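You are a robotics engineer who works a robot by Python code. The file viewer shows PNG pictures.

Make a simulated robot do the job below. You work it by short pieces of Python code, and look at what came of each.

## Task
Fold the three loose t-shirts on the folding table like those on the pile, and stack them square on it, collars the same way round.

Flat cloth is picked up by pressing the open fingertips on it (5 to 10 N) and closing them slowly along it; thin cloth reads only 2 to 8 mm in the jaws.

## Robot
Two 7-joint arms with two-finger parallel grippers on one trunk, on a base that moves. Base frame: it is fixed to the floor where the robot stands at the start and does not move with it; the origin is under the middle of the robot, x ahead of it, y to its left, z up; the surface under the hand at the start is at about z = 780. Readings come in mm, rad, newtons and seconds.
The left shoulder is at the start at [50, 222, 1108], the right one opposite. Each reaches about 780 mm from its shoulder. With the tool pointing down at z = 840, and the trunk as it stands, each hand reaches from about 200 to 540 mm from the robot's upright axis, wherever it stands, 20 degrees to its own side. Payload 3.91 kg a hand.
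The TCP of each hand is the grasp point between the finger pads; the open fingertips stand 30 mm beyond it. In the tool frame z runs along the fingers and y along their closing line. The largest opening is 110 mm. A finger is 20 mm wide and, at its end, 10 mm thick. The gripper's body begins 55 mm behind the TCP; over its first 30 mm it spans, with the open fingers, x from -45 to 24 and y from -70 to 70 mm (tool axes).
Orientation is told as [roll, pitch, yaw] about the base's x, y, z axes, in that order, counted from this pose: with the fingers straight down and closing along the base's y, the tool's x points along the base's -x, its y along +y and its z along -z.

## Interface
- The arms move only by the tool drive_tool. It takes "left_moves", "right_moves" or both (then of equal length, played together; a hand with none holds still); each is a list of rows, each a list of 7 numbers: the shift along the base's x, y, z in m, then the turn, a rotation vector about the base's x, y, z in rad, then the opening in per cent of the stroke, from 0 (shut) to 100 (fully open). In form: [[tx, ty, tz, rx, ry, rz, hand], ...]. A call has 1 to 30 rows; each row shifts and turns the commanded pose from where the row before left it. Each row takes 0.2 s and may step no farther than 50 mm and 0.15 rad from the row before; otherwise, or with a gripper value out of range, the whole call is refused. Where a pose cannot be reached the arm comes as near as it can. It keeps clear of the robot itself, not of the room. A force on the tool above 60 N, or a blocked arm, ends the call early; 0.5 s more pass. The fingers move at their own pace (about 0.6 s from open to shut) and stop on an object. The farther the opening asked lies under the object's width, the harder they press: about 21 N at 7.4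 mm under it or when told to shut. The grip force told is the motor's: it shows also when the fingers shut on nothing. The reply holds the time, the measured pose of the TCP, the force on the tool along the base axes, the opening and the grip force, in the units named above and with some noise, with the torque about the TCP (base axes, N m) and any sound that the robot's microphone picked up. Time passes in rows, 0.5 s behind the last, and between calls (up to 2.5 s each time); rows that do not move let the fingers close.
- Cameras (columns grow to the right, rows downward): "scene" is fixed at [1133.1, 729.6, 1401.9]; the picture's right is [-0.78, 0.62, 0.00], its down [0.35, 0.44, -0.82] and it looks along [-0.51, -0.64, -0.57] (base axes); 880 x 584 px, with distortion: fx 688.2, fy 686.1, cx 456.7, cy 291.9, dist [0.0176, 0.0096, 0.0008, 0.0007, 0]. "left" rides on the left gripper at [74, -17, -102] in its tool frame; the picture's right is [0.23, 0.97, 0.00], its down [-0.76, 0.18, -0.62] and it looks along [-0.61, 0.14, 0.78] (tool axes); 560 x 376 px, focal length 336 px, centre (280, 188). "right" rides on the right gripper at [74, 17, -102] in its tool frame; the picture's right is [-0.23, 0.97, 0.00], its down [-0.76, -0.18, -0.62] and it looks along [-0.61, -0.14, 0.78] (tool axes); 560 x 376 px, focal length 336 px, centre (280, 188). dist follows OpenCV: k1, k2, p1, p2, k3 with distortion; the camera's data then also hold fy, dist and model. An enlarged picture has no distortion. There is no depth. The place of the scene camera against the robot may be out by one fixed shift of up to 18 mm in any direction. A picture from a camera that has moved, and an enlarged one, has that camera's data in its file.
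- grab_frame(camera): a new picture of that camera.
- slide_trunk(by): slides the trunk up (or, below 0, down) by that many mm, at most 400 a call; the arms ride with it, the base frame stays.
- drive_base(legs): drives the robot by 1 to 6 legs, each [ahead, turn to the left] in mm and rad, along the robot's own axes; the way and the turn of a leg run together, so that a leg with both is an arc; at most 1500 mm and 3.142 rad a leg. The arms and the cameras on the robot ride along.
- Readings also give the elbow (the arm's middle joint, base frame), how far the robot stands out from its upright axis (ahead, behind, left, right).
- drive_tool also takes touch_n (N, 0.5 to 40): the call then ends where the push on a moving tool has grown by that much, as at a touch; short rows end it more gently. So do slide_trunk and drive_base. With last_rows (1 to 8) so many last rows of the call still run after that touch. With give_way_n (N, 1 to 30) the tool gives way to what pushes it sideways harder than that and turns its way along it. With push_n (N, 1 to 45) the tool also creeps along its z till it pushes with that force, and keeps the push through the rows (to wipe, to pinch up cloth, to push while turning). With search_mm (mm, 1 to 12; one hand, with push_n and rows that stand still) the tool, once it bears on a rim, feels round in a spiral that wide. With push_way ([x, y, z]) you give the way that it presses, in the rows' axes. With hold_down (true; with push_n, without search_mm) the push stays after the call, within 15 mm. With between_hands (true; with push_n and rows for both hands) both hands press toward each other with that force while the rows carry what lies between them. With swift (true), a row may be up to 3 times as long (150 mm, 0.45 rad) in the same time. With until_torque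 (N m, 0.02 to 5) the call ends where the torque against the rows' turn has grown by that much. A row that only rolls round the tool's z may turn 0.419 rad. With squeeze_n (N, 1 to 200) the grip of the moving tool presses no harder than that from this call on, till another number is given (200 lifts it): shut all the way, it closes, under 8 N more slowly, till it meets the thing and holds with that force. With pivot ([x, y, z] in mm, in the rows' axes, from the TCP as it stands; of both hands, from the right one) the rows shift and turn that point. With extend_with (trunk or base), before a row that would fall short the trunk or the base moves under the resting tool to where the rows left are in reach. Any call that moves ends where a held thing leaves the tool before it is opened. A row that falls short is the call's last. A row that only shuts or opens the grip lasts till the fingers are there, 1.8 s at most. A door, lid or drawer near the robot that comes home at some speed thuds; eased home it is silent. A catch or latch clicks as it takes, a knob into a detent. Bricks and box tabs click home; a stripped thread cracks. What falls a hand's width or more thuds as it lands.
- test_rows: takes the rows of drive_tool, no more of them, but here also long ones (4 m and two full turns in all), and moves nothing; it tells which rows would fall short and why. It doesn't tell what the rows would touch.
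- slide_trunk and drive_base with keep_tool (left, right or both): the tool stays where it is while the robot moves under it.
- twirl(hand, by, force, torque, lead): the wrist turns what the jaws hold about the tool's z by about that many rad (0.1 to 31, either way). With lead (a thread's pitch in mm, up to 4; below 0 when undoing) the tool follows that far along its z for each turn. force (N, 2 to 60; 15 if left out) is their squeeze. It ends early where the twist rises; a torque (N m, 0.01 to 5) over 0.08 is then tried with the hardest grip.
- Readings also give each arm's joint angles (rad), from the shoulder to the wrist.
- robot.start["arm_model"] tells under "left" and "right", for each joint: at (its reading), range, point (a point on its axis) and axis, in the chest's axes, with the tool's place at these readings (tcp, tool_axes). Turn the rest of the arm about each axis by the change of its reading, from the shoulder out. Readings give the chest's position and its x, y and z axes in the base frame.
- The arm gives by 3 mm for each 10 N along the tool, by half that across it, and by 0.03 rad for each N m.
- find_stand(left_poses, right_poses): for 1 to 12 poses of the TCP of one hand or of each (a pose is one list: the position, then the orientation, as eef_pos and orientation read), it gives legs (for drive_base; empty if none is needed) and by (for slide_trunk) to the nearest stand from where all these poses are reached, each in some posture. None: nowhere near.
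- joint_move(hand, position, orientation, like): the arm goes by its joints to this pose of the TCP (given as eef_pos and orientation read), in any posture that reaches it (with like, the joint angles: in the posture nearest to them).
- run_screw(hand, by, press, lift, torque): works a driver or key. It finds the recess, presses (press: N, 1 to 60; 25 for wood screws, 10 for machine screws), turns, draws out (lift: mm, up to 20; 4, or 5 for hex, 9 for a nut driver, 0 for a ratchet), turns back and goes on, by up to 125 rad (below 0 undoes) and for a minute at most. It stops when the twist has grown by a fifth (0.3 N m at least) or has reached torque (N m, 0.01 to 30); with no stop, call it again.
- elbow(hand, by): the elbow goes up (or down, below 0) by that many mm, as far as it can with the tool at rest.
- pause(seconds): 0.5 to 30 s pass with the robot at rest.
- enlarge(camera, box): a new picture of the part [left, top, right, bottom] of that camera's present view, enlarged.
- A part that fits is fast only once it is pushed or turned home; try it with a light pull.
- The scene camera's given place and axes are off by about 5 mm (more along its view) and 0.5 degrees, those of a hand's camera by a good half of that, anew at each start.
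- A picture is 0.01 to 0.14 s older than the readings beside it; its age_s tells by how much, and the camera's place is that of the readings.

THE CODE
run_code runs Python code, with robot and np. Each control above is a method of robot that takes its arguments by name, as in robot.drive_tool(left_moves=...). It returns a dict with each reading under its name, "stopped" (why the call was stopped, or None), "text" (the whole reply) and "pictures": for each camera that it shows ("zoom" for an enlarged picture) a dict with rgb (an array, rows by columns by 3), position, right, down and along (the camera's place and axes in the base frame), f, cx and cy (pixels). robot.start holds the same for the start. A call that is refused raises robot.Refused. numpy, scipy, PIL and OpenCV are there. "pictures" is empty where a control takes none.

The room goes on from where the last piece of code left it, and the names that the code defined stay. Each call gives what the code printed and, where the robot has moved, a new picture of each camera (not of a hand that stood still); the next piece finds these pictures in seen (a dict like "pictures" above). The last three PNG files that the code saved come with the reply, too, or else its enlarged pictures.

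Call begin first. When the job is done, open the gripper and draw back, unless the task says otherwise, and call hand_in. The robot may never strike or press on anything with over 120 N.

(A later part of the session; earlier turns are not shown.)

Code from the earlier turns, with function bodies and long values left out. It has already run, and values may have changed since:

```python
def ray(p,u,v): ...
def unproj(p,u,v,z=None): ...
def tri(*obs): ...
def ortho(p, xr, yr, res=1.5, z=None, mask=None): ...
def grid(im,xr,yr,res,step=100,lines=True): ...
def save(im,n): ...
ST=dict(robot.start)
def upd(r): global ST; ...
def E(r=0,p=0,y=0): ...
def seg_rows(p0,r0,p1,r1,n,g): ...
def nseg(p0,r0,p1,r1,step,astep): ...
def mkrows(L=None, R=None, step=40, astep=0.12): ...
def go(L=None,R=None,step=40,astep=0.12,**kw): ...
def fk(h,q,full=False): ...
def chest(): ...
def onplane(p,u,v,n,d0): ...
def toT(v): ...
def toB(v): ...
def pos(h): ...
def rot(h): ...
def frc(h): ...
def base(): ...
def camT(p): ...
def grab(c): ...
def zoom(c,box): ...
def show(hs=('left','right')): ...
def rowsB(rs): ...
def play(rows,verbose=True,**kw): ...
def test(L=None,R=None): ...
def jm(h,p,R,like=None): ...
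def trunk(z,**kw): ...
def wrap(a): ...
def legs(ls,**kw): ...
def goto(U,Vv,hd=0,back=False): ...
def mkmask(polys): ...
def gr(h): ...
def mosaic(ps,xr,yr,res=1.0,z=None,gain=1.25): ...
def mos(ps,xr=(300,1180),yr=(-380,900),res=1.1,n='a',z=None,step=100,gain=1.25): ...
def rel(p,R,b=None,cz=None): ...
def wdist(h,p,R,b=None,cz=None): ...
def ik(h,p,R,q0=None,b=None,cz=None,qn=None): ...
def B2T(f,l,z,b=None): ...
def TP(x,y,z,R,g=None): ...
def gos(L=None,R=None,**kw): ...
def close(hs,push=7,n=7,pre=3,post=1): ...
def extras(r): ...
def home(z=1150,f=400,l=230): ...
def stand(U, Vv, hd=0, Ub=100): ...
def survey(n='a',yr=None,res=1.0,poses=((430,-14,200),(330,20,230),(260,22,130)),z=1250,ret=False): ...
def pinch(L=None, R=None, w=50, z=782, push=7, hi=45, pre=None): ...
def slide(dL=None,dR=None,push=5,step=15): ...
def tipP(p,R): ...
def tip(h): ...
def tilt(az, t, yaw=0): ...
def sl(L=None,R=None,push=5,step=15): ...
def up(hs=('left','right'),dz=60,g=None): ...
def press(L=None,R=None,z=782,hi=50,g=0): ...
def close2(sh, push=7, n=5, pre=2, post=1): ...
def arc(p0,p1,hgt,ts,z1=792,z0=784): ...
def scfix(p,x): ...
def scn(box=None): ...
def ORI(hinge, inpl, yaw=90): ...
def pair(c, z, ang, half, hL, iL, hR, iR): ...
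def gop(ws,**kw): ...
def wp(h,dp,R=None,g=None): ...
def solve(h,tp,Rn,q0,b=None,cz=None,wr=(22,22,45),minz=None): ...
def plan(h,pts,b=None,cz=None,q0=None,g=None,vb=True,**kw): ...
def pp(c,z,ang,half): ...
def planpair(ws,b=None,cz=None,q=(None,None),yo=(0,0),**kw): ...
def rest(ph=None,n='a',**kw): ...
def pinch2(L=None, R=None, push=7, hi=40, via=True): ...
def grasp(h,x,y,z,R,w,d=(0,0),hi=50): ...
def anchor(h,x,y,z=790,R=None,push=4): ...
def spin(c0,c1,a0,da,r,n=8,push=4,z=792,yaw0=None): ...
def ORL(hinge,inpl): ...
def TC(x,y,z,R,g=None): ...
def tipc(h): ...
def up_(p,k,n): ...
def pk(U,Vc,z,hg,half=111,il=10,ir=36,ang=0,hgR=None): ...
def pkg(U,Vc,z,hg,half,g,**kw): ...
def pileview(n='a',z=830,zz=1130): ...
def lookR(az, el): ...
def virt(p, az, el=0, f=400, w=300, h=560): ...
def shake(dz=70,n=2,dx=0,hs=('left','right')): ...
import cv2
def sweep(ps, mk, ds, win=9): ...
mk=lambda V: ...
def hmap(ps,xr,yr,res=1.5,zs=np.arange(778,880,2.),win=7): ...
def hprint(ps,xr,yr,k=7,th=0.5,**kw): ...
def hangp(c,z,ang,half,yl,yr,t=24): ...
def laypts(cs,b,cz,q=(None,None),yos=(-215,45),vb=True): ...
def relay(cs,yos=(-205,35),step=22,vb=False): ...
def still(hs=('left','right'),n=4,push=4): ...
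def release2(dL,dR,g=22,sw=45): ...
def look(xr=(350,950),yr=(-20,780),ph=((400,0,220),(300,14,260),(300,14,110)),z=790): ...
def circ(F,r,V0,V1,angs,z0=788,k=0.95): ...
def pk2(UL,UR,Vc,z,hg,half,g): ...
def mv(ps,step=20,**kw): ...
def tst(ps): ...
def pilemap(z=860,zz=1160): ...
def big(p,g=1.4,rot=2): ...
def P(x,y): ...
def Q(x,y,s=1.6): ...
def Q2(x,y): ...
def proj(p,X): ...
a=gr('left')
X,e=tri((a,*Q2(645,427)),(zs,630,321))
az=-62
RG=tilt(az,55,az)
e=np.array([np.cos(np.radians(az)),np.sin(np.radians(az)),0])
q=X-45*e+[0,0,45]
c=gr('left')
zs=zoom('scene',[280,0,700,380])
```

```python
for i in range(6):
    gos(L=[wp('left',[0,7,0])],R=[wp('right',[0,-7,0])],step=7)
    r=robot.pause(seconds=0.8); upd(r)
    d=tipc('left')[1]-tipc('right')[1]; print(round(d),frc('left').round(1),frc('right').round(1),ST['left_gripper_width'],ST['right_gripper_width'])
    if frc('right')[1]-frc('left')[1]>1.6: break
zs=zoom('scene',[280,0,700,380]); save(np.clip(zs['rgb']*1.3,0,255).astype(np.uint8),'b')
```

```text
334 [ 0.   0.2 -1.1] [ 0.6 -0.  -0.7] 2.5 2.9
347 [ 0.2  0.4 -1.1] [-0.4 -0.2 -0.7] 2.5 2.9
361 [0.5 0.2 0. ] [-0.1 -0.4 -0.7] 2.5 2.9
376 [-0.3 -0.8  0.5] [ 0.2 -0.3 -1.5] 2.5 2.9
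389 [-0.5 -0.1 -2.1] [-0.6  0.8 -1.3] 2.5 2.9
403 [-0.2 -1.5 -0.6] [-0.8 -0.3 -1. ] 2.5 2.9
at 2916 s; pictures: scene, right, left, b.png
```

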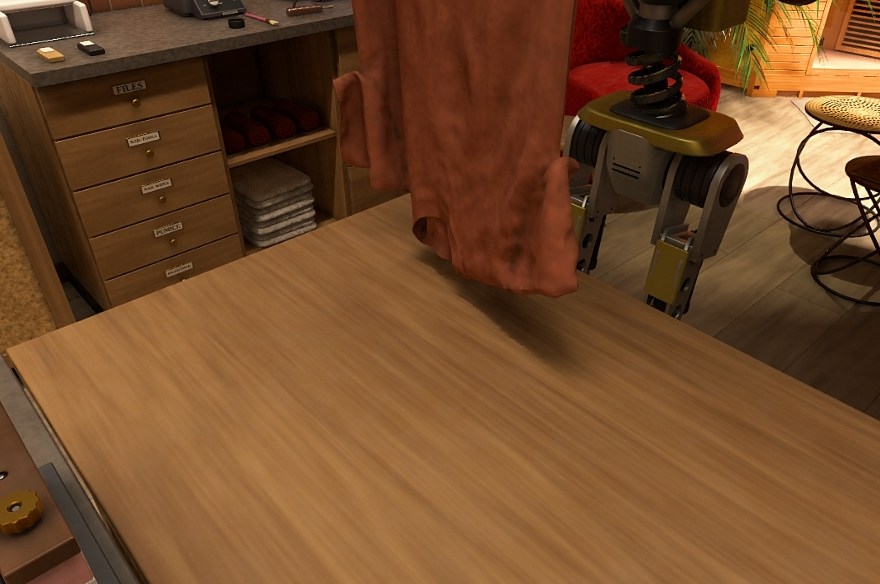

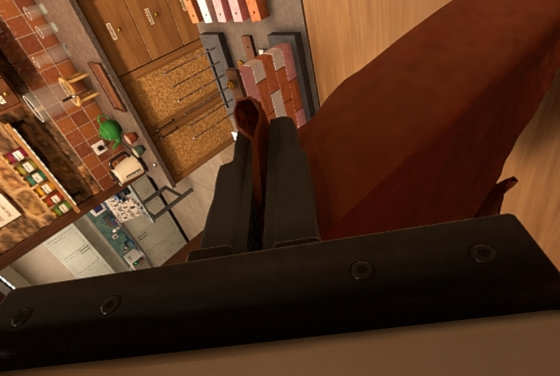

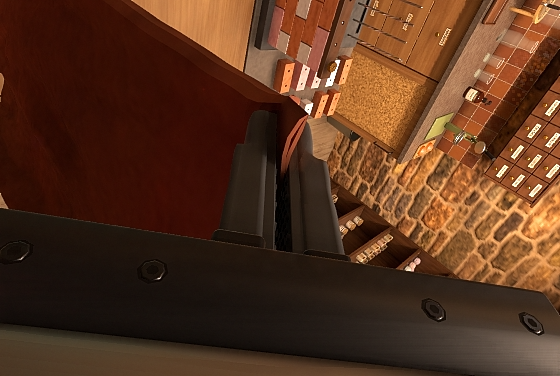

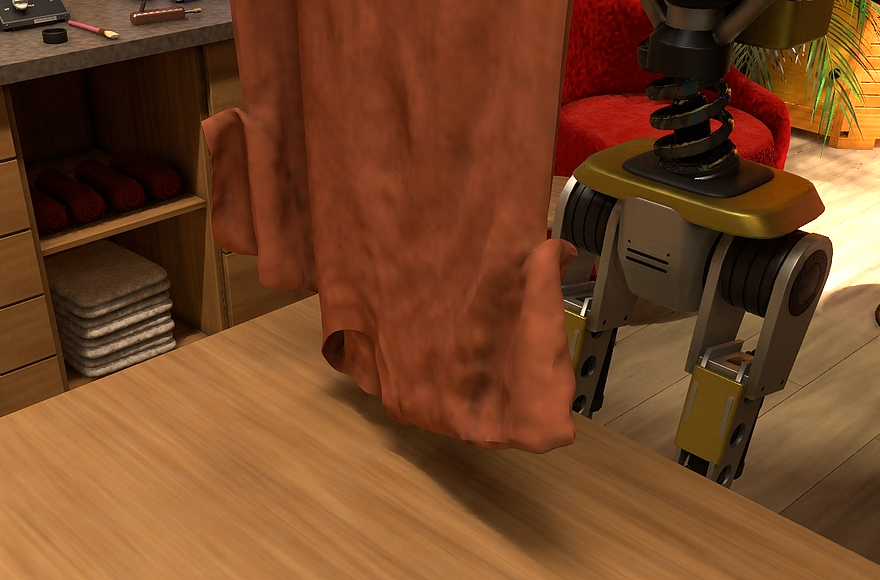

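```python
r=robot.pause(seconds=1.5); print([k for k in r.keys()]); print({k:v for k,v in r.items() if 'force' in k})
for i in range(3):
    gos(L=[wp('left',[0,6,0])],R=[wp('right',[0,-6,0])],step=7)
    r=robot.pause(seconds=1.5); upd(r)
    d=tipc('left')[1]-tipc('right')[1]; print(round(d),{k:v for k,v in r.items() if 'force' in k})
    if frc('right')[1]-frc('left')[1]>2.0: break
zs=zoom('scene',[280,0,700,380]); save(np.clip(zs['rgb']*1.3,0,255).astype(np.uint8),'b')
```

```text
['stopped', 'text', 'time', 'left_eef_pos', 'left_orientation', 'left_wrist_force', 'left_mean force', 'left_moment', 'left_gripper_width', 'left_gripper_force', 'left_joint angles', 'left_elbow', 'right_eef_pos', 'right_orientation', 'right_wrist_force', 'right_mean force', 'right_moment', 'right_gripper_width', 'right_gripper_force', 'right_joint angles', 'right_elbow', 'trunk travel left (down, up)', 'robot x, y, heading', 'stands out', 'chest position', 'chest axes', 'stops so far', 'pictures']
{'left_wrist_force': [0.0, -1.4, -0.9], 'left_mean force': [-0.2, -1.28, -0.53], 'left_gripper_force': 21.0, 'right_wrist_force': [0.1, 1.0, -1.1], 'right_mean force': [-0.15, 1.29, -1.11], 'right_gripper_force': 20.9}
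415 {'left_wrist_force': [0.1, -2.1, 0.3], 'left_mean force': [0.03, -2.15, -0.43], 'left_gripper_force': 20.8, 'right_wrist_force': [-0.3, 2.5, -0.5], 'right_mean force': [0.19, 2.13, -1.1], 'right_gripper_force': 20.7}
at 2922 s; pictures: scene, right, left, b.png
```

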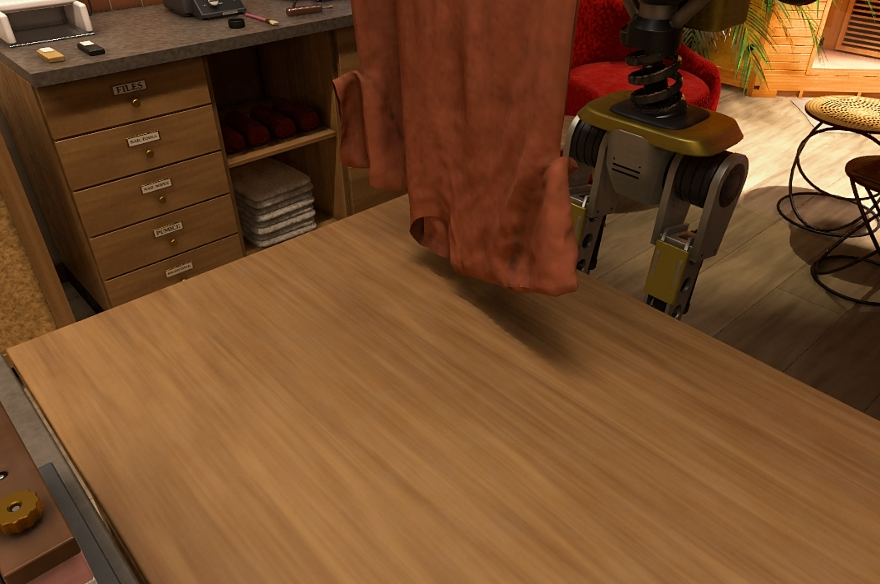

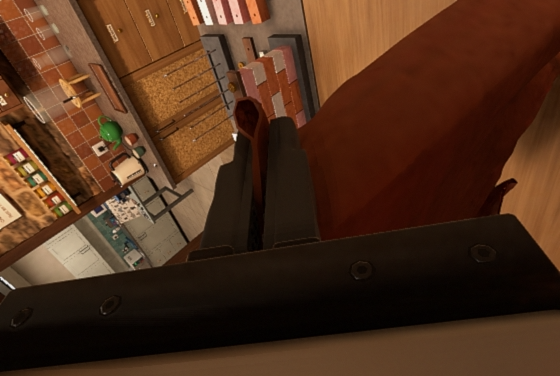

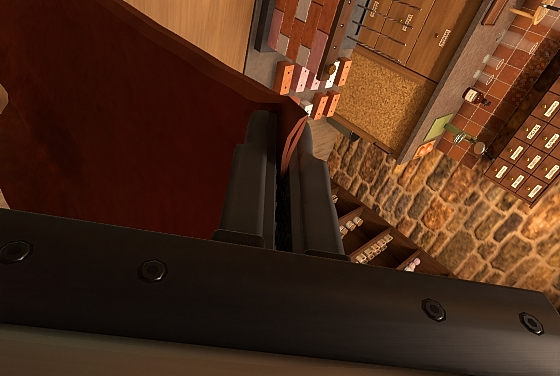

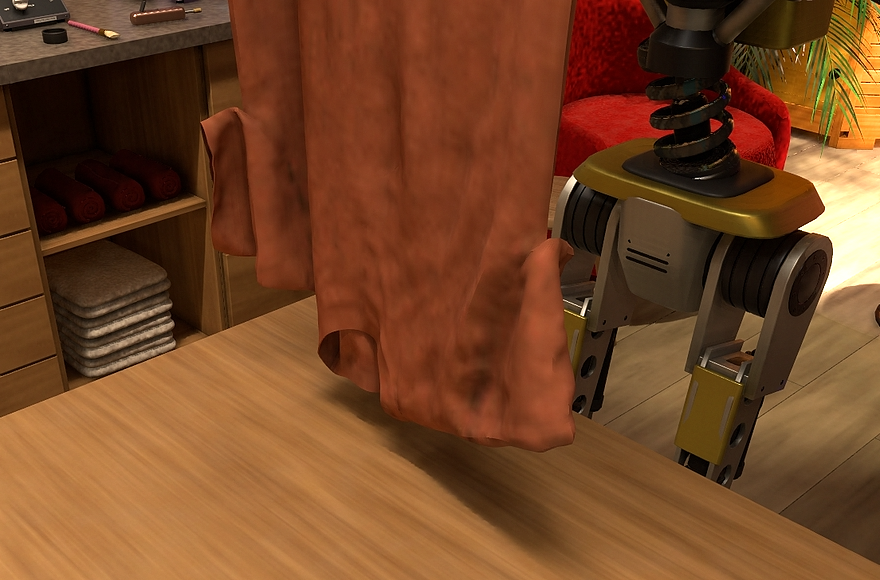

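```python
gos(L=[wp('left',[0,-5,20])],R=[wp('right',[0,5,20])],step=10)
shake(35,2); robot.pause(seconds=2)
zs=zoom('scene',[370,160,490,280]); save(np.clip(zs['rgb']*1.5,0,255).astype(np.uint8),'b'); show()
```

```text
left pos [ 559.3  179.6 1492. ] ori [ 42.1  -0.1 -89.7] F [-0.2 -1.3 -0.6] w 2.5 gf 20.9 elb [ 274.  340. 1451.] q [ 2.52  0.54 -1.65  1.22  1.74 -1.66 -0.9 ]
right pos [ 559.9 -225.5 1490.8] ori [-42.1  -0.2  90.2] F [ 0.   0.2 -1.3] w 2.9 gf 20.8 elb [ 312. -386. 1421.] q [ 2.34  0.57 -1.32  1.24  1.51 -1.84 -0.89]
t 2924.5 base [ 71.  -23.1   0.8] chestz 1237.4 stopped None 08:13
at 2927 s; pictures: scene, right, left, b.png
```

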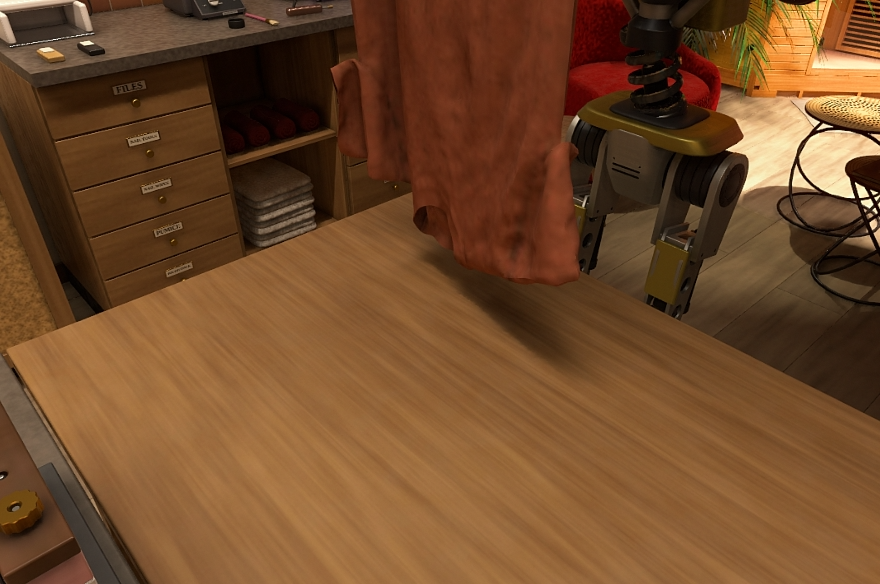

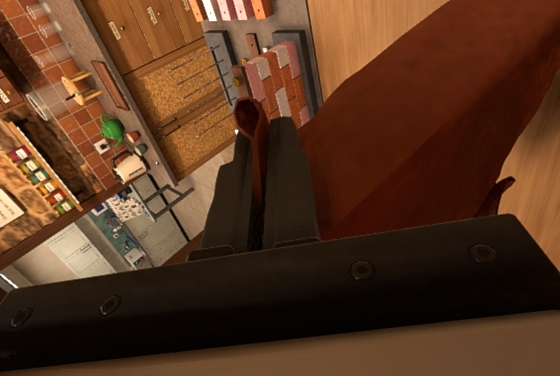

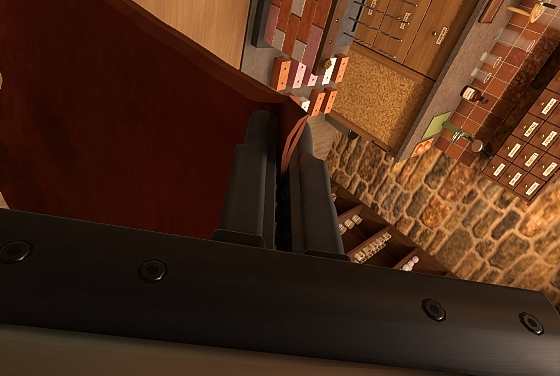

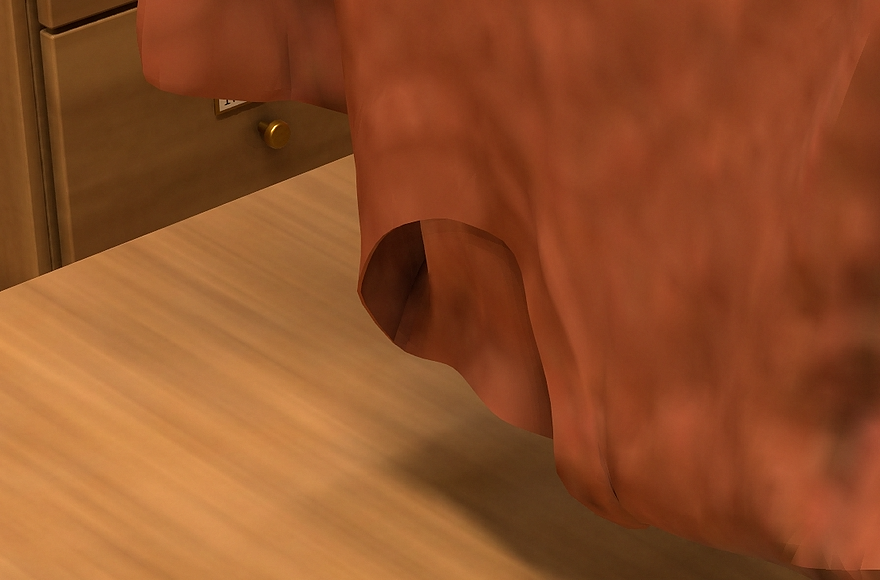

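```python
s=gr('scene')
for u,v in [(455,262),(505,281),(578,280),(415,222)]: print(onplane(s,u,v,np.array([1.,0,0]),590))
print(tipc('left'),tipc('right'))
HALF=201
print('A'); a,c,q=laypts([(715,780,1440,0),(715,700,1350,0),(715,560,1220,0)],(166,440,13),1240,yos=(-185,20))
print('B'); a,c,q=laypts([(715,560,1220,0),(715,450,1120,0)],(100,425,13),1240,q,yos=(-185,20))
print('C'); a,c,q=laypts([(715,450,1120,0)],(100,425,-15),1200,q,yos=(-195,25))
print('D'); a,c,q=laypts([(715,450,1120,0),(715,330,1010,0)],(100,425,-45),1150,q,yos=(-205,35))
print('E'); a,c,q=laypts([(715,330,1010,0),(710,200,890,0),(700,80,810,0)],(100,425,-45),1040,q,yos=(-205,35))
```

```text
[590.  -2. 853.]
[590. 101. 869.]
[590. 223. 930.]
[590. -93. 885.]
[ 579.43  179.64 1469.72] [ 579.96 -225.36 1468.53]
A
  left [ 916.  780. 1440.] err 0 dev [ 7. 31. -0.] q [ 2.   0.2 -1.7  0.5  1.2 -0.4 -2.8]
  left [ 916.  700. 1350.] err 0 dev [ 3. 14. -0.] q [ 1.9  0.1 -1.7  0.5  1.5 -0.7 -2.9]
  left [ 916.  560. 1220.] err 0 dev [-0.  3.  0.] q [ 1.8 -0.1 -1.7  0.5  1.5 -0.7 -2.7]
  right [ 514.  780. 1440.] err 0 dev [-16. -11.  -0.] q [ 2.5 -0.3 -1.6  0.7  2.3 -1.2  1. ]
  right [ 514.  700. 1350.] err 0 dev [-3. -2.  0.] q [ 2.4 -0.3 -1.6  0.7  2.3 -1.6  1. ]
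  right [ 514.  560. 1220.] err 0 dev [ 0.  0. -0.] q [ 2.3  0.2 -1.7  1.6  2.2 -1.5  1.2]
B
  left [ 916.  560. 1220.] err 18 dev [-1. 24.  2.] q [ 1.5 -0.2 -1.4  0.3  0.4 -0.2 -2.1]
  left [ 916.  450. 1120.] err 44 dev [-3. 20.  0.] q [ 1.4 -0.4 -1.3  0.2  0.  -0.1 -1.8]
  right [ 514.  560. 1220.] err 0 dev [-0. -0.  0.] q [ 2.2  0.1 -1.7  1.3  2.1 -1.6  1.1]
  right [ 514.  450. 1120.] err 0 dev [ 0.  0. -0.] q [ 2.   0.5 -1.7  1.9  1.9 -1.5  1.2]
C
  left [ 916.  450. 1120.] err 0 dev [ 0.  0. -0.] q [ 1.7  0.4 -1.7  0.7  1.3 -0.8 -2.7]
  right [ 514.  450. 1120.] err 0 dev [-0. -0.  0.] q [ 2.1 -0.1 -1.7  1.3  2.  -1.4  0.7]
D
  left [ 916.  450. 1120.] err 0 dev [ 2.  2. -0.] q [ 2.1  1.1 -1.8  1.   1.3 -1.3 -2.9]
  left [ 916.  330. 1010.] err 0 dev [-0. -0.  0.] q [ 1.7  1.  -1.7  1.1  1.3 -1.  -2.6]
  right [ 514.  450. 1120.] err 0 dev [ -5. -16.   0.] q [ 2.2 -0.3 -1.6  1.4  1.9 -0.8  0.4]
  right [ 514.  330. 1010.] err 0 dev [-0. -0.  0.] q [ 2.  -0.3 -1.7  1.3  1.8 -1.2  0.2]
E
  left [ 916.  330. 1010.] err 0 dev [ 0.  0. -0.] q [ 1.9  0.9 -1.7  0.9  1.3 -1.2 -2.7]
  left [911. 200. 890.] err 0 dev [-0. -0.  0.] q [ 1.6  0.7 -1.7  0.9  1.2 -0.8 -2.4]
  left [901.  80. 810.] err 1 dev [-3. 13.  0.] q [ 1.2  0.3 -1.4  0.5  0.2 -0.2 -1.7]
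  right [ 514.  330. 1010.] err 0 dev [-0. -1.  0.] q [ 2.2 -0.3 -1.6  1.2  2.1 -1.3  0.1]
  right [509. 200. 890.] err 0 dev [-0.  0.  0.] q [ 1.9 -0.1 -1.7  1.4  1.7 -1.3  0. ]
  right [499.  80. 810.] err 0 dev [-0.  0.  0.] q [ 1.6  0.2 -1.7  1.4  1.5 -1.2 -0.2]
at 2927 s; pictures: none, as the robot has not moved
```

```python
gos(L=[TC(530,179,1470,tilt(0,35,-90))],R=[TC(530,-225,1470,tilt(0,35,90))],step=20)
goto(75,424,10); print(base())
b=base(); legs([[(166-b[0])/np.cos(np.radians(b[2])),0]]); show(); print(tipc('left'),tipc('right'))
```

```text
[ 76.23 428.29  10.2 ]
left pos [ 566.2  709.5 1495.2] ori [ 34.9   0.1 -80.7] F [-0.6 -1.2 -0.4] w 2.5 gf 20.8 elb [ 293.  830. 1460.] q [ 2.57  0.55 -1.62  1.22  1.84 -1.82 -0.88]
right pos [ 631.6  310.4 1496.4] ori [-35.1   0.2  99. ] F [-0.2  0.8 -0.5] w 2.9 gf 21.3 elb [ 433.  111. 1448.] q [ 2.5   0.58 -1.49  1.25  1.74 -1.91 -0.85]
t 2939.3 base [165.4 440.   10.2] chestz 1237.1 stopped None 08:17
[ 583.12  712.36 1470.59] [ 648.62  313.03 1471.86]
at 2939 s; pictures: scene, right, left
```

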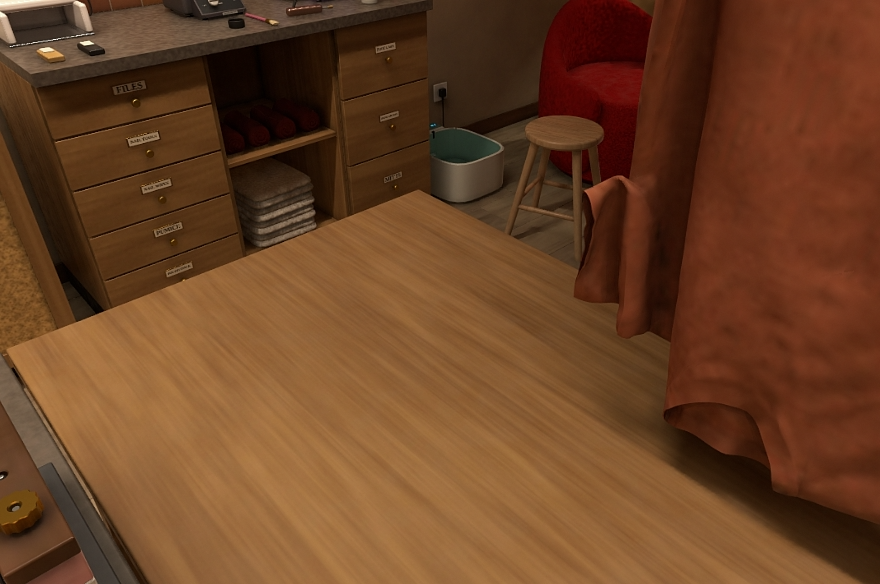

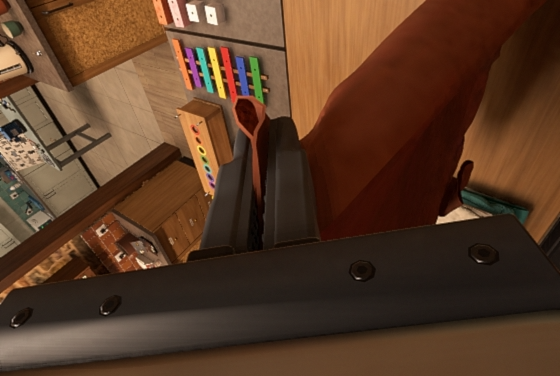

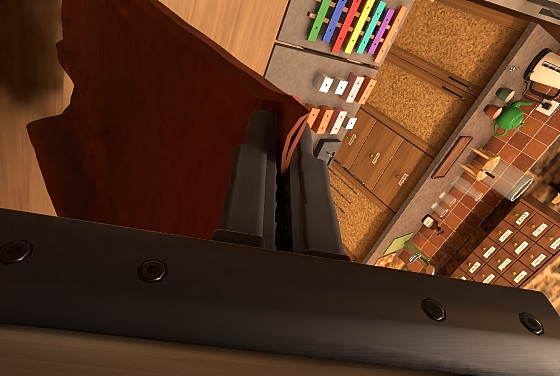

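```python
HALF=197
def mf():
    r=robot.pause(seconds=1.0); upd(r); print('mean F',r['left_mean force'],r['right_mean force'],'w',ST['left_gripper_width'],ST['right_gripper_width'],'d',np.linalg.norm(tipc('left')-tipc('right')).round())
relay([(625,530,1460,80),(650,560,1455,58),(680,600,1450,38)],yos=(-175,8),vb=True); mf()
relay([(700,670,1445,18),(715,740,1440,0)],yos=(-168,15),vb=True); mf(); show()
```

```text
left [ 659.  724. 1460.] err 0 dev [-18.   3.  -0.] q [ 2.5  0.2 -1.9  0.5  2.  -1.9 -1.5]
  left [ 754.  727. 1455.] err 0 dev [-15.  10.  -0.] q [ 2.3  0.2 -1.7  0.5  1.8 -1.5 -1.9]
  left [ 835.  721. 1450.] err 0 dev [-12.  15.  -0.] q [ 2.2  0.2 -1.7  0.5  1.6 -1.1 -2.2]
  right [ 591.  336. 1460.] err 0 dev [ 8. -6. -0.] q [ 2.9  0.4 -2.3  1.   2.6 -1.9 -0.8]
  right [ 546.  393. 1455.] err 0 dev [ 3. -8. -0.] q [ 2.9  0.3 -2.1  1.1  2.6 -1.9 -0.3]
  right [ 525.  479. 1450.] err 0 dev [ 0. -6. -0.] q [ 2.8  0.1 -2.1  1.   2.7 -1.9  0.2]
mean F [-0.94, -0.85, -0.21] [0.73, 0.64, -1.13] w 2.5 3.0 d 393.0
  left [ 887.  731. 1445.] err 0 dev [-10.  21.  -0.] q [ 2.1  0.2 -1.7  0.5  1.5 -0.8 -2.4]
  left [ 912.  740. 1440.] err 0 dev [-3. 26. -0.] q [ 2.   0.2 -1.7  0.5  1.4 -0.6 -2.6]
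  right [ 513.  609. 1445.] err 0 dev [ -5. -11.  -0.] q [ 2.7 -0.3 -2.   0.5  2.7 -1.9  0.5]
  right [ 518.  740. 1440.] err 0 dev [-16. -10.  -0.] q [ 2.5 -0.3 -1.6  0.7  2.3 -1.3  1.1]
NOT MOVED right hand would fall short: row 1 (row 1: the arm would meet the robot's body; short by 8.0 mm and 0.017 rad; no clear posture reaches the last pose from here; with extend_with the robot looks for a place from which the rows are in reach)
Traceback (most recent call last):
  File "code325", line 5, in <module>
    relay([(700,670,1445,18),(715,740,1440,0)],yos=(-168,15),vb=True); mf(); show()
    ~~~~~^^^^^^^^^^^^^^^^^^^^^^^^^^^^^^^^^^^^^^^^^^^^^^^^^^^^^^^^^^^^
  File "code180", line 2, in relay
    a,c,q=laypts(cs,base(),ST['chest position'][2],yos=yos,vb=vb); gos(L=a,R=c,step=step)
                                                                   ~~~^^^^^^^^^^^^^^^^^^^
  File "code26", line 8, in gos
    print('NOT MOVED',r['text']); raise RuntimeError('reach')
                                  ^^^^^^^^^^^^^^^^^^^^^^^^^^^
RuntimeError: reach
at 2948 s; pictures: scene, right, left
```

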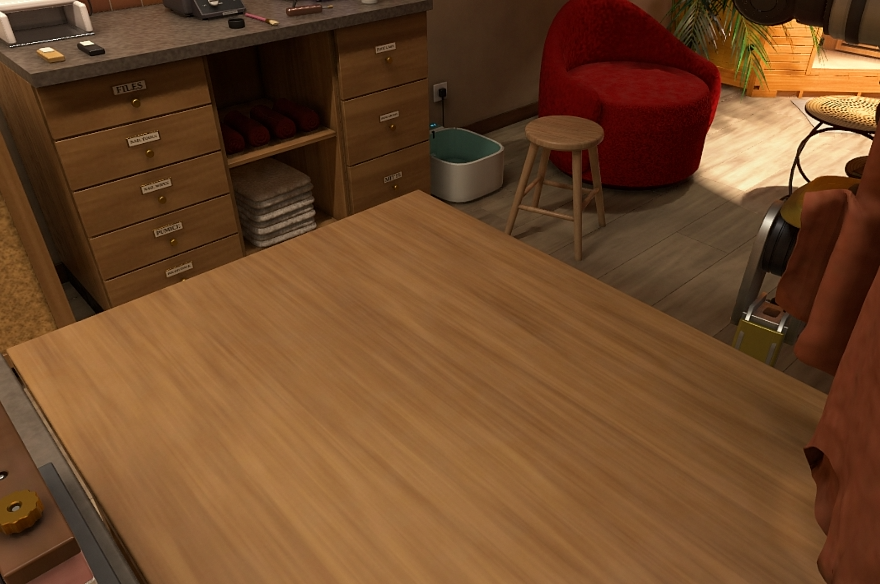

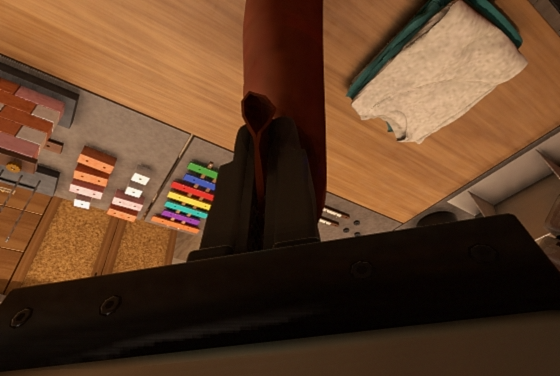

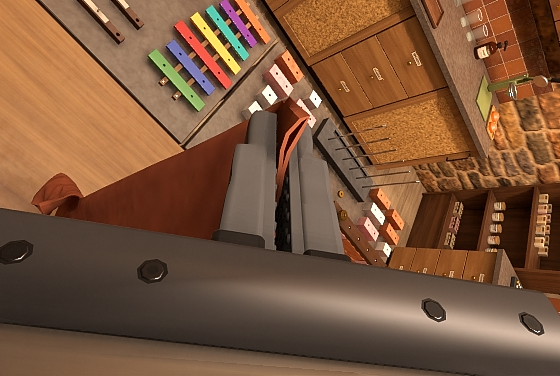

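```python
def relay2(cs,yos=(-168,15),tr=None,step=22,dry=False,vb=False):
    b=base(); cz=ST['chest position'][2]
    a,c,q=laypts(cs,b,cz,yos=yos,vb=vb)
    if tr is not None:
        c=[TP(*pp((U,V),z,ang,HALF)[1],tilt(t[0],t[1],ang+yos[1]),0) for (U,V,z,ang),t in zip(cs,tr)]
    if dry: return test(L=a,R=c)
    gos(L=a,R=c,step=step)
cs=[(700,670,1440,18),(715,740,1430,0)]
for tr in [[(55,38),(62,52)],[(60,45),(70,60)],[(45,40),(55,58)]]:
    print(tr); relay2(cs,tr=tr,dry=True)
```

```text
[(55, 38), (62, 52)]
  test: right hand would fall short: row 1, 2 (row 1: the arm would meet the robot's body; short by 34.0 mm and 0.157 rad; no clear posture reaches the last pose from here; it does with the base 300.0 mm ahead and 0.0 to the left; with extend_with the robot looks for a place from which the rows are in reach)
[(60, 45), (70, 60)]
  test: right hand would fall short: row 1, 2 (row 1: the arm would meet the robot's body; short by 39.0 mm and 0.209 rad; no clear posture reaches the last pose from here; it does with the base 300.0 mm ahead and 0.0 to the left; with extend_with the robot looks for a place from which the rows are in reach)
[(45, 40), (55, 58)]
  test: right hand would fall short: row 1, 2 (row 1: the arm would meet the robot's body; short by 51.0 mm and 0.227 rad; no clear posture reaches the last pose from here; it does with the base 300.0 mm ahead and 0.0 to the left; with extend_with the robot looks for a place from which the rows are in reach)
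at 2951 s; pictures: scene
```

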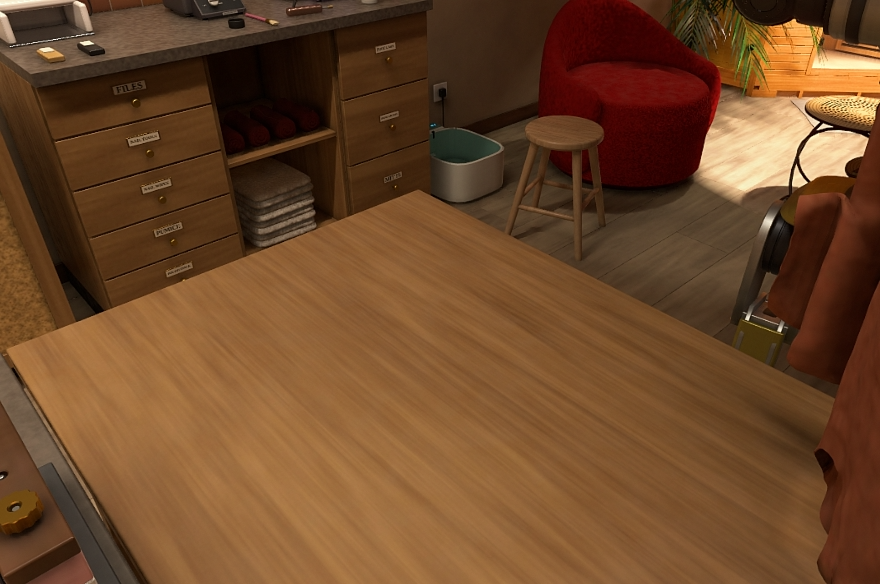

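```python
for tr in [[(90,35),(90,52)],[(100,45),(100,60)],[(85,50),(85,68)]]:
    print(tr); relay2(cs,tr=tr,dry=True)
```

```text
[(90, 35), (90, 52)]
  test: every row is in reach
[(100, 45), (100, 60)]
  test: every row is in reach
[(85, 50), (85, 68)]
  test: every row is in reach
at 2952 s; pictures: scene
```

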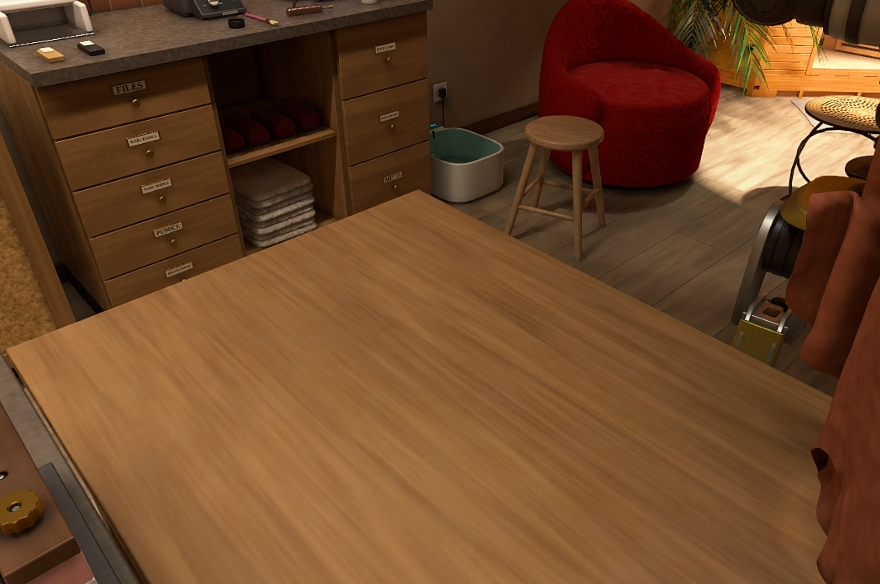

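```python
relay2([(700,670,1440,18),(715,770,1430,0)],tr=[(90,35),(90,56)]); mf(); show()
```

```text
mean F [-1.69, -0.75, -0.34] [1.47, -1.11, -0.88] w 2.5 3.0 d 394.0
left pos [ 882.2  767.7 1446.8] ori [  19.4   78.  -152.4] F [-0.9 -0.2 -0.4] w 2.5 gf 21.5 elb [ 445.  743. 1343.] q [ 1.9   0.14 -1.    0.42  0.82 -0.77 -2.81]
right pos [ 517.7  744.4 1456.6] ori [ 54.8 -12.1   8.4] F [ 0.5 -0.5  0.1] w 3.0 gf 21.4 elb [ 449.  334. 1437.] q [ 2.33 -0.16 -1.5   0.87  2.41 -1.02  1.1 ]
t 2957.7 base [165.6 440.1  10.2] chestz 1238.2 stopped None 08:20
at 2958 s; pictures: scene, right, left
```

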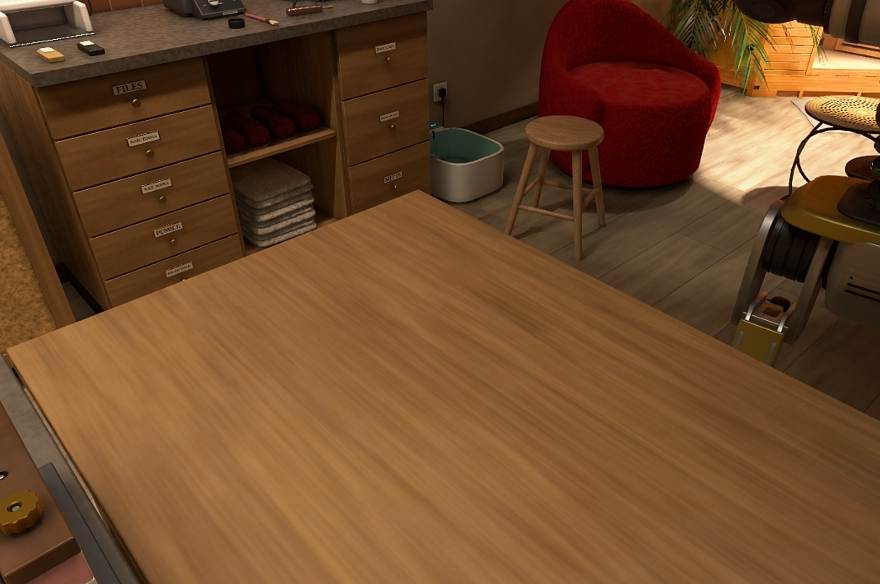

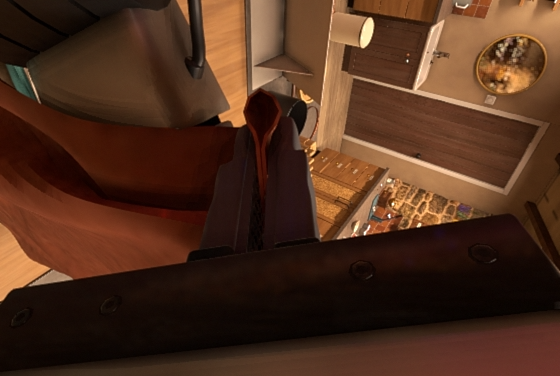

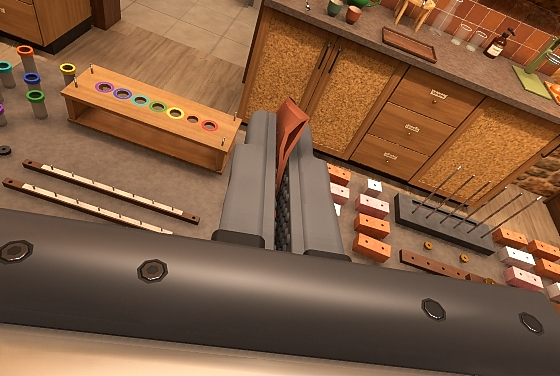

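```python
HALF=194
relay2([(715,700,1372,0),(715,600,1285,0),(715,505,1190,0)],tr=[(90,45),(90,28),(90,12)],step=18); mf()
zs=zoom('scene',[480,150,880,584]); save(np.clip(zs['rgb']*1.3,0,255).astype(np.uint8),'b'); show()
```

```text
NOT MOVED right hand would fall short: row 1, 2, 3 (row 1: the arm would meet the other arm; short by 39.0 mm and 0.087 rad; another posture of the arm reaches the last pose; with extend_with the robot looks for a place from which the rows are in reach)
Traceback (most recent call last):
  File "code329", line 2, in <module>
    relay2([(715,700,1372,0),(715,600,1285,0),(715,505,1190,0)],tr=[(90,45),(90,28),(90,12)],step=18); mf()
    ~~~~~~^^^^^^^^^^^^^^^^^^^^^^^^^^^^^^^^^^^^^^^^^^^^^^^^^^^^^^^^^^^^^^^^^^^^^^^^^^^^^^^^^^^^^^^^^^^
  File "code326", line 7, in relay2
    gos(L=a,R=c,step=step)
    ~~~^^^^^^^^^^^^^^^^^^^
  File "code26", line 8, in gos
    print('NOT MOVED',r['text']); raise RuntimeError('reach')
                                  ^^^^^^^^^^^^^^^^^^^^^^^^^^^
RuntimeError: reach
at 2960 s; pictures: scene
```

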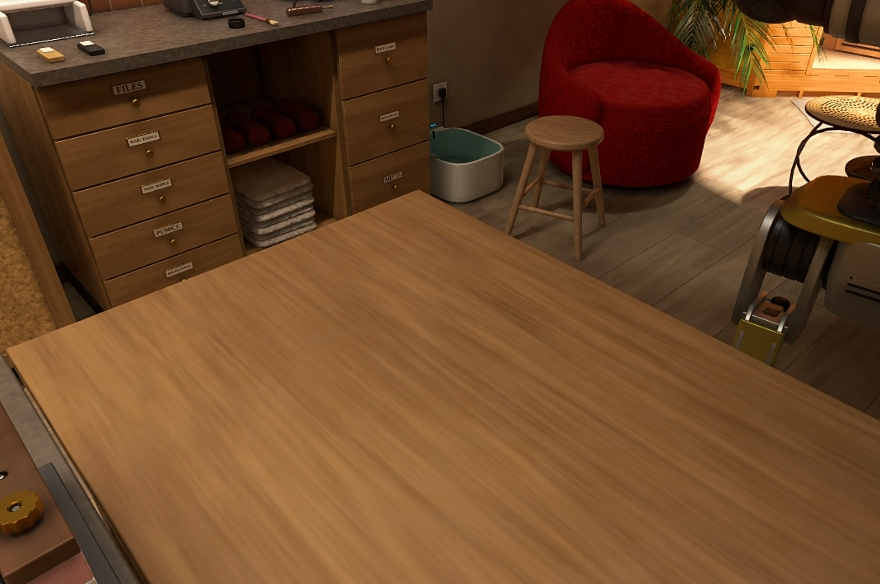

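```python
for V0 in (620,590,560):
    print(V0); relay2([(700,670,1440,18),(712,V0,1435,4),(715,V0-55,1380,0),(715,V0-140,1300,0)],tr=[(90,35),(90,30),(90,22),(90,10)],dry=True)
```

```text
620
  test: right hand would fall short: row 1 (row 1: the arm would meet the other arm; short by 125.0 mm and 0.401 rad; another posture of the arm reaches the last pose; with extend_with the robot looks for a place from which the rows are in reach)
590
  test: right hand would fall short: row 1 (row 1: the arm would meet the other arm; short by 125.0 mm and 0.401 rad; another posture of the arm reaches the last pose; with extend_with the robot looks for a place from which the rows are in reach)
560
  test: right hand would fall short: row 1 (row 1: the arm would meet the other arm; short by 125.0 mm and 0.401 rad; another posture of the arm reaches the last pose; with extend_with the robot looks for a place from which the rows are in reach)
at 2961 s; pictures: scene
```

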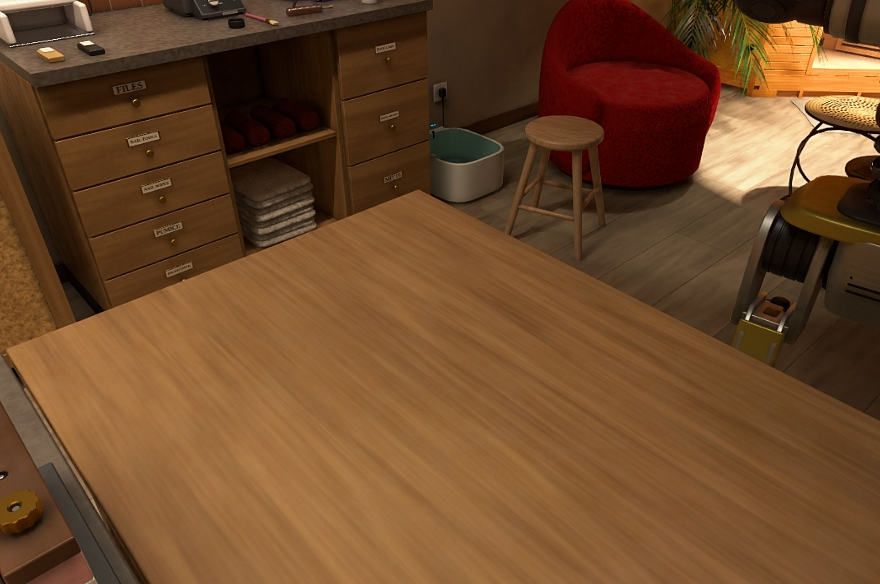

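```python
print(tipc('left'),tipc('right'))
W=[TC(522,720,1470,tilt(90,52,15)),TC(540,640,1470,tilt(90,42,22)),TC(565,585,1450,tilt(90,32,30))]
for w in W: print(np.linalg.norm(tipc('left')-(w[0]-30*w[1].apply([0,0,1]))).round())
if test(R=W): gos(R=W,step=15); mf(); show()
```

```text
[ 911.39  771.72 1440.91] [ 517.68  769.16 1439.68]
394.0
395.0
394.0
  test: every row is in reach
mean F [-2.17, -1.67, 0.18] [1.89, 1.54, -1.64] w 3.0 3.0 d 393.0
left pos [ 882.2  766.2 1446.9] ori [  19.7   77.8 -152.1] F [-2.  -0.9  1.5] w 3.0 gf 20.9 elb [ 443.  743. 1343.] q [ 1.9   0.14 -1.    0.41  0.82 -0.77 -2.81]
right pos [ 565.1  567.5 1474.1] ori [ 28.6 -15.5  26.2] F [ 2.1  1.4 -0.5] w 3.0 gf 20.9 elb [ 452.  269. 1456.] q [ 2.38  0.06 -1.47  0.78  2.37 -1.69  0.7 ]
t 2965.7 base [165.6 440.1  10.2] chestz 1237.6 stopped None 08:22
at 2966 s; pictures: scene, right
```

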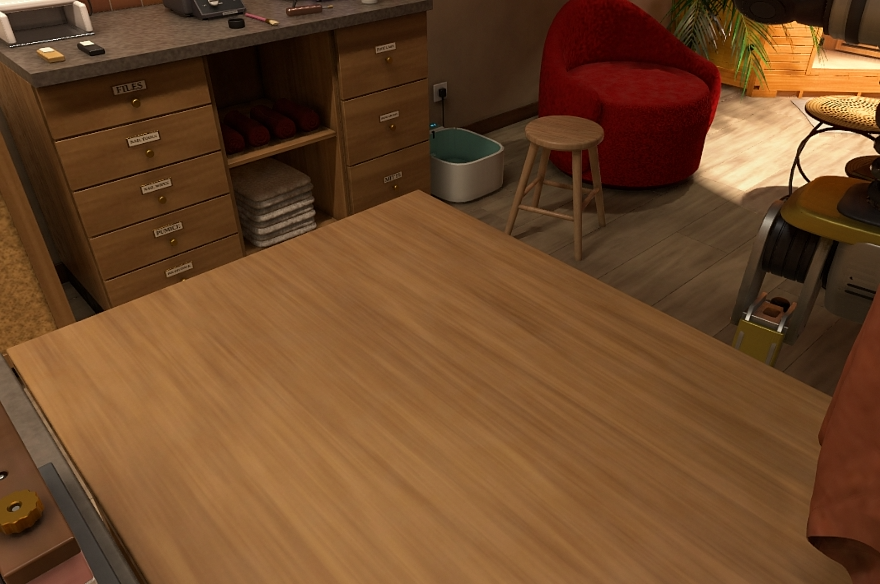

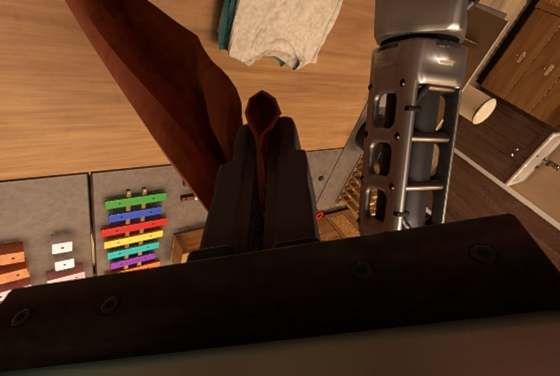

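```python
gos(R=[wp('right',[9,5,-8])],step=10); mf()
HALF=190
for V0 in (620,590,560):
    print(V0); relay2([(725,640,1440,16),(720,V0,1435,3),(720,V0-55,1380,0),(720,V0-140,1300,0)],tr=[(90,30),(90,30),(90,22),(90,10)],dry=True)
```

```text
mean F [-0.98, -0.82, 0.07] [1.36, 1.17, -1.03] w 3.0 3.0 d 385.0
620
  test: every row is in reach
590
  test: every row is in reach
560
  test: every row is in reach
at 2972 s; pictures: scene, right
```

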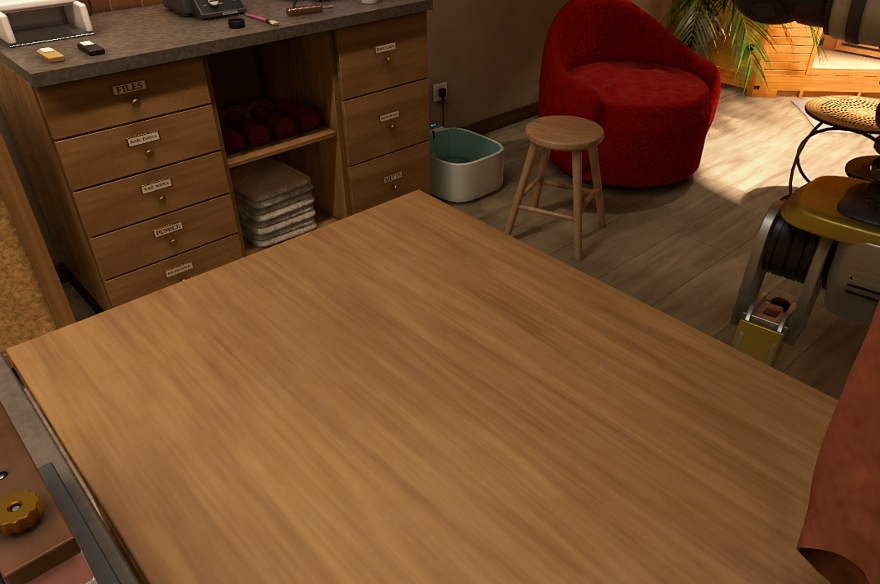

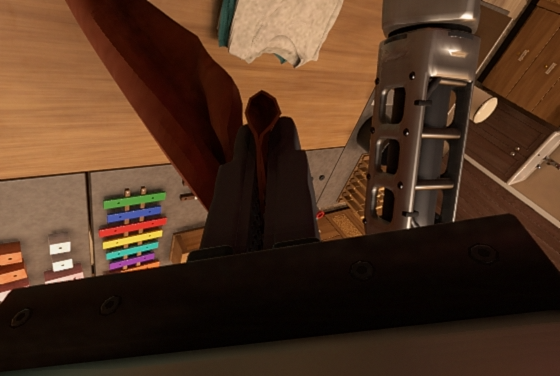

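```python
relay2([(725,645,1440,16),(720,622,1425,3)],tr=[(90,30),(90,30)],step=15); mf()
relay2([(720,585,1380,0),(720,500,1290,0),(720,440,1220,0)],tr=[(90,24),(90,12),(90,5)],step=15)
zs=zoom('scene',[480,150,880,584]); save(np.clip(zs['rgb']*1.3,0,255).astype(np.uint8),'b'); show()
```

```text
mean F [-0.34, -0.14, -0.64] [0.0, -0.21, -0.96] w 2.9 3.0 d 380.0
left pos [ 883.8  445.1 1243.9] ori [  43.7   51.3 -146.5] F [-0.2 -0.3 -0.6] w 2.9 gf 20.5 elb [ 470.  620. 1258.] q [ 1.6  -0.29 -0.96  0.47  0.76 -0.78 -2.34]
right pos [ 528.2  436.6 1251.1] ori [ 4.6 -1.1 15.2] F [ 0.8  0.1 -0.2] w 3.0 gf 20.6 elb [ 476.  141. 1413.] q [ 2.3   0.52 -1.74  1.83  2.24 -1.53  1.18]
t 2980.9 base [165.6 440.1  10.2] chestz 1237.9 stopped None 08:24
at 2981 s; pictures: scene, right, left, b.png
```

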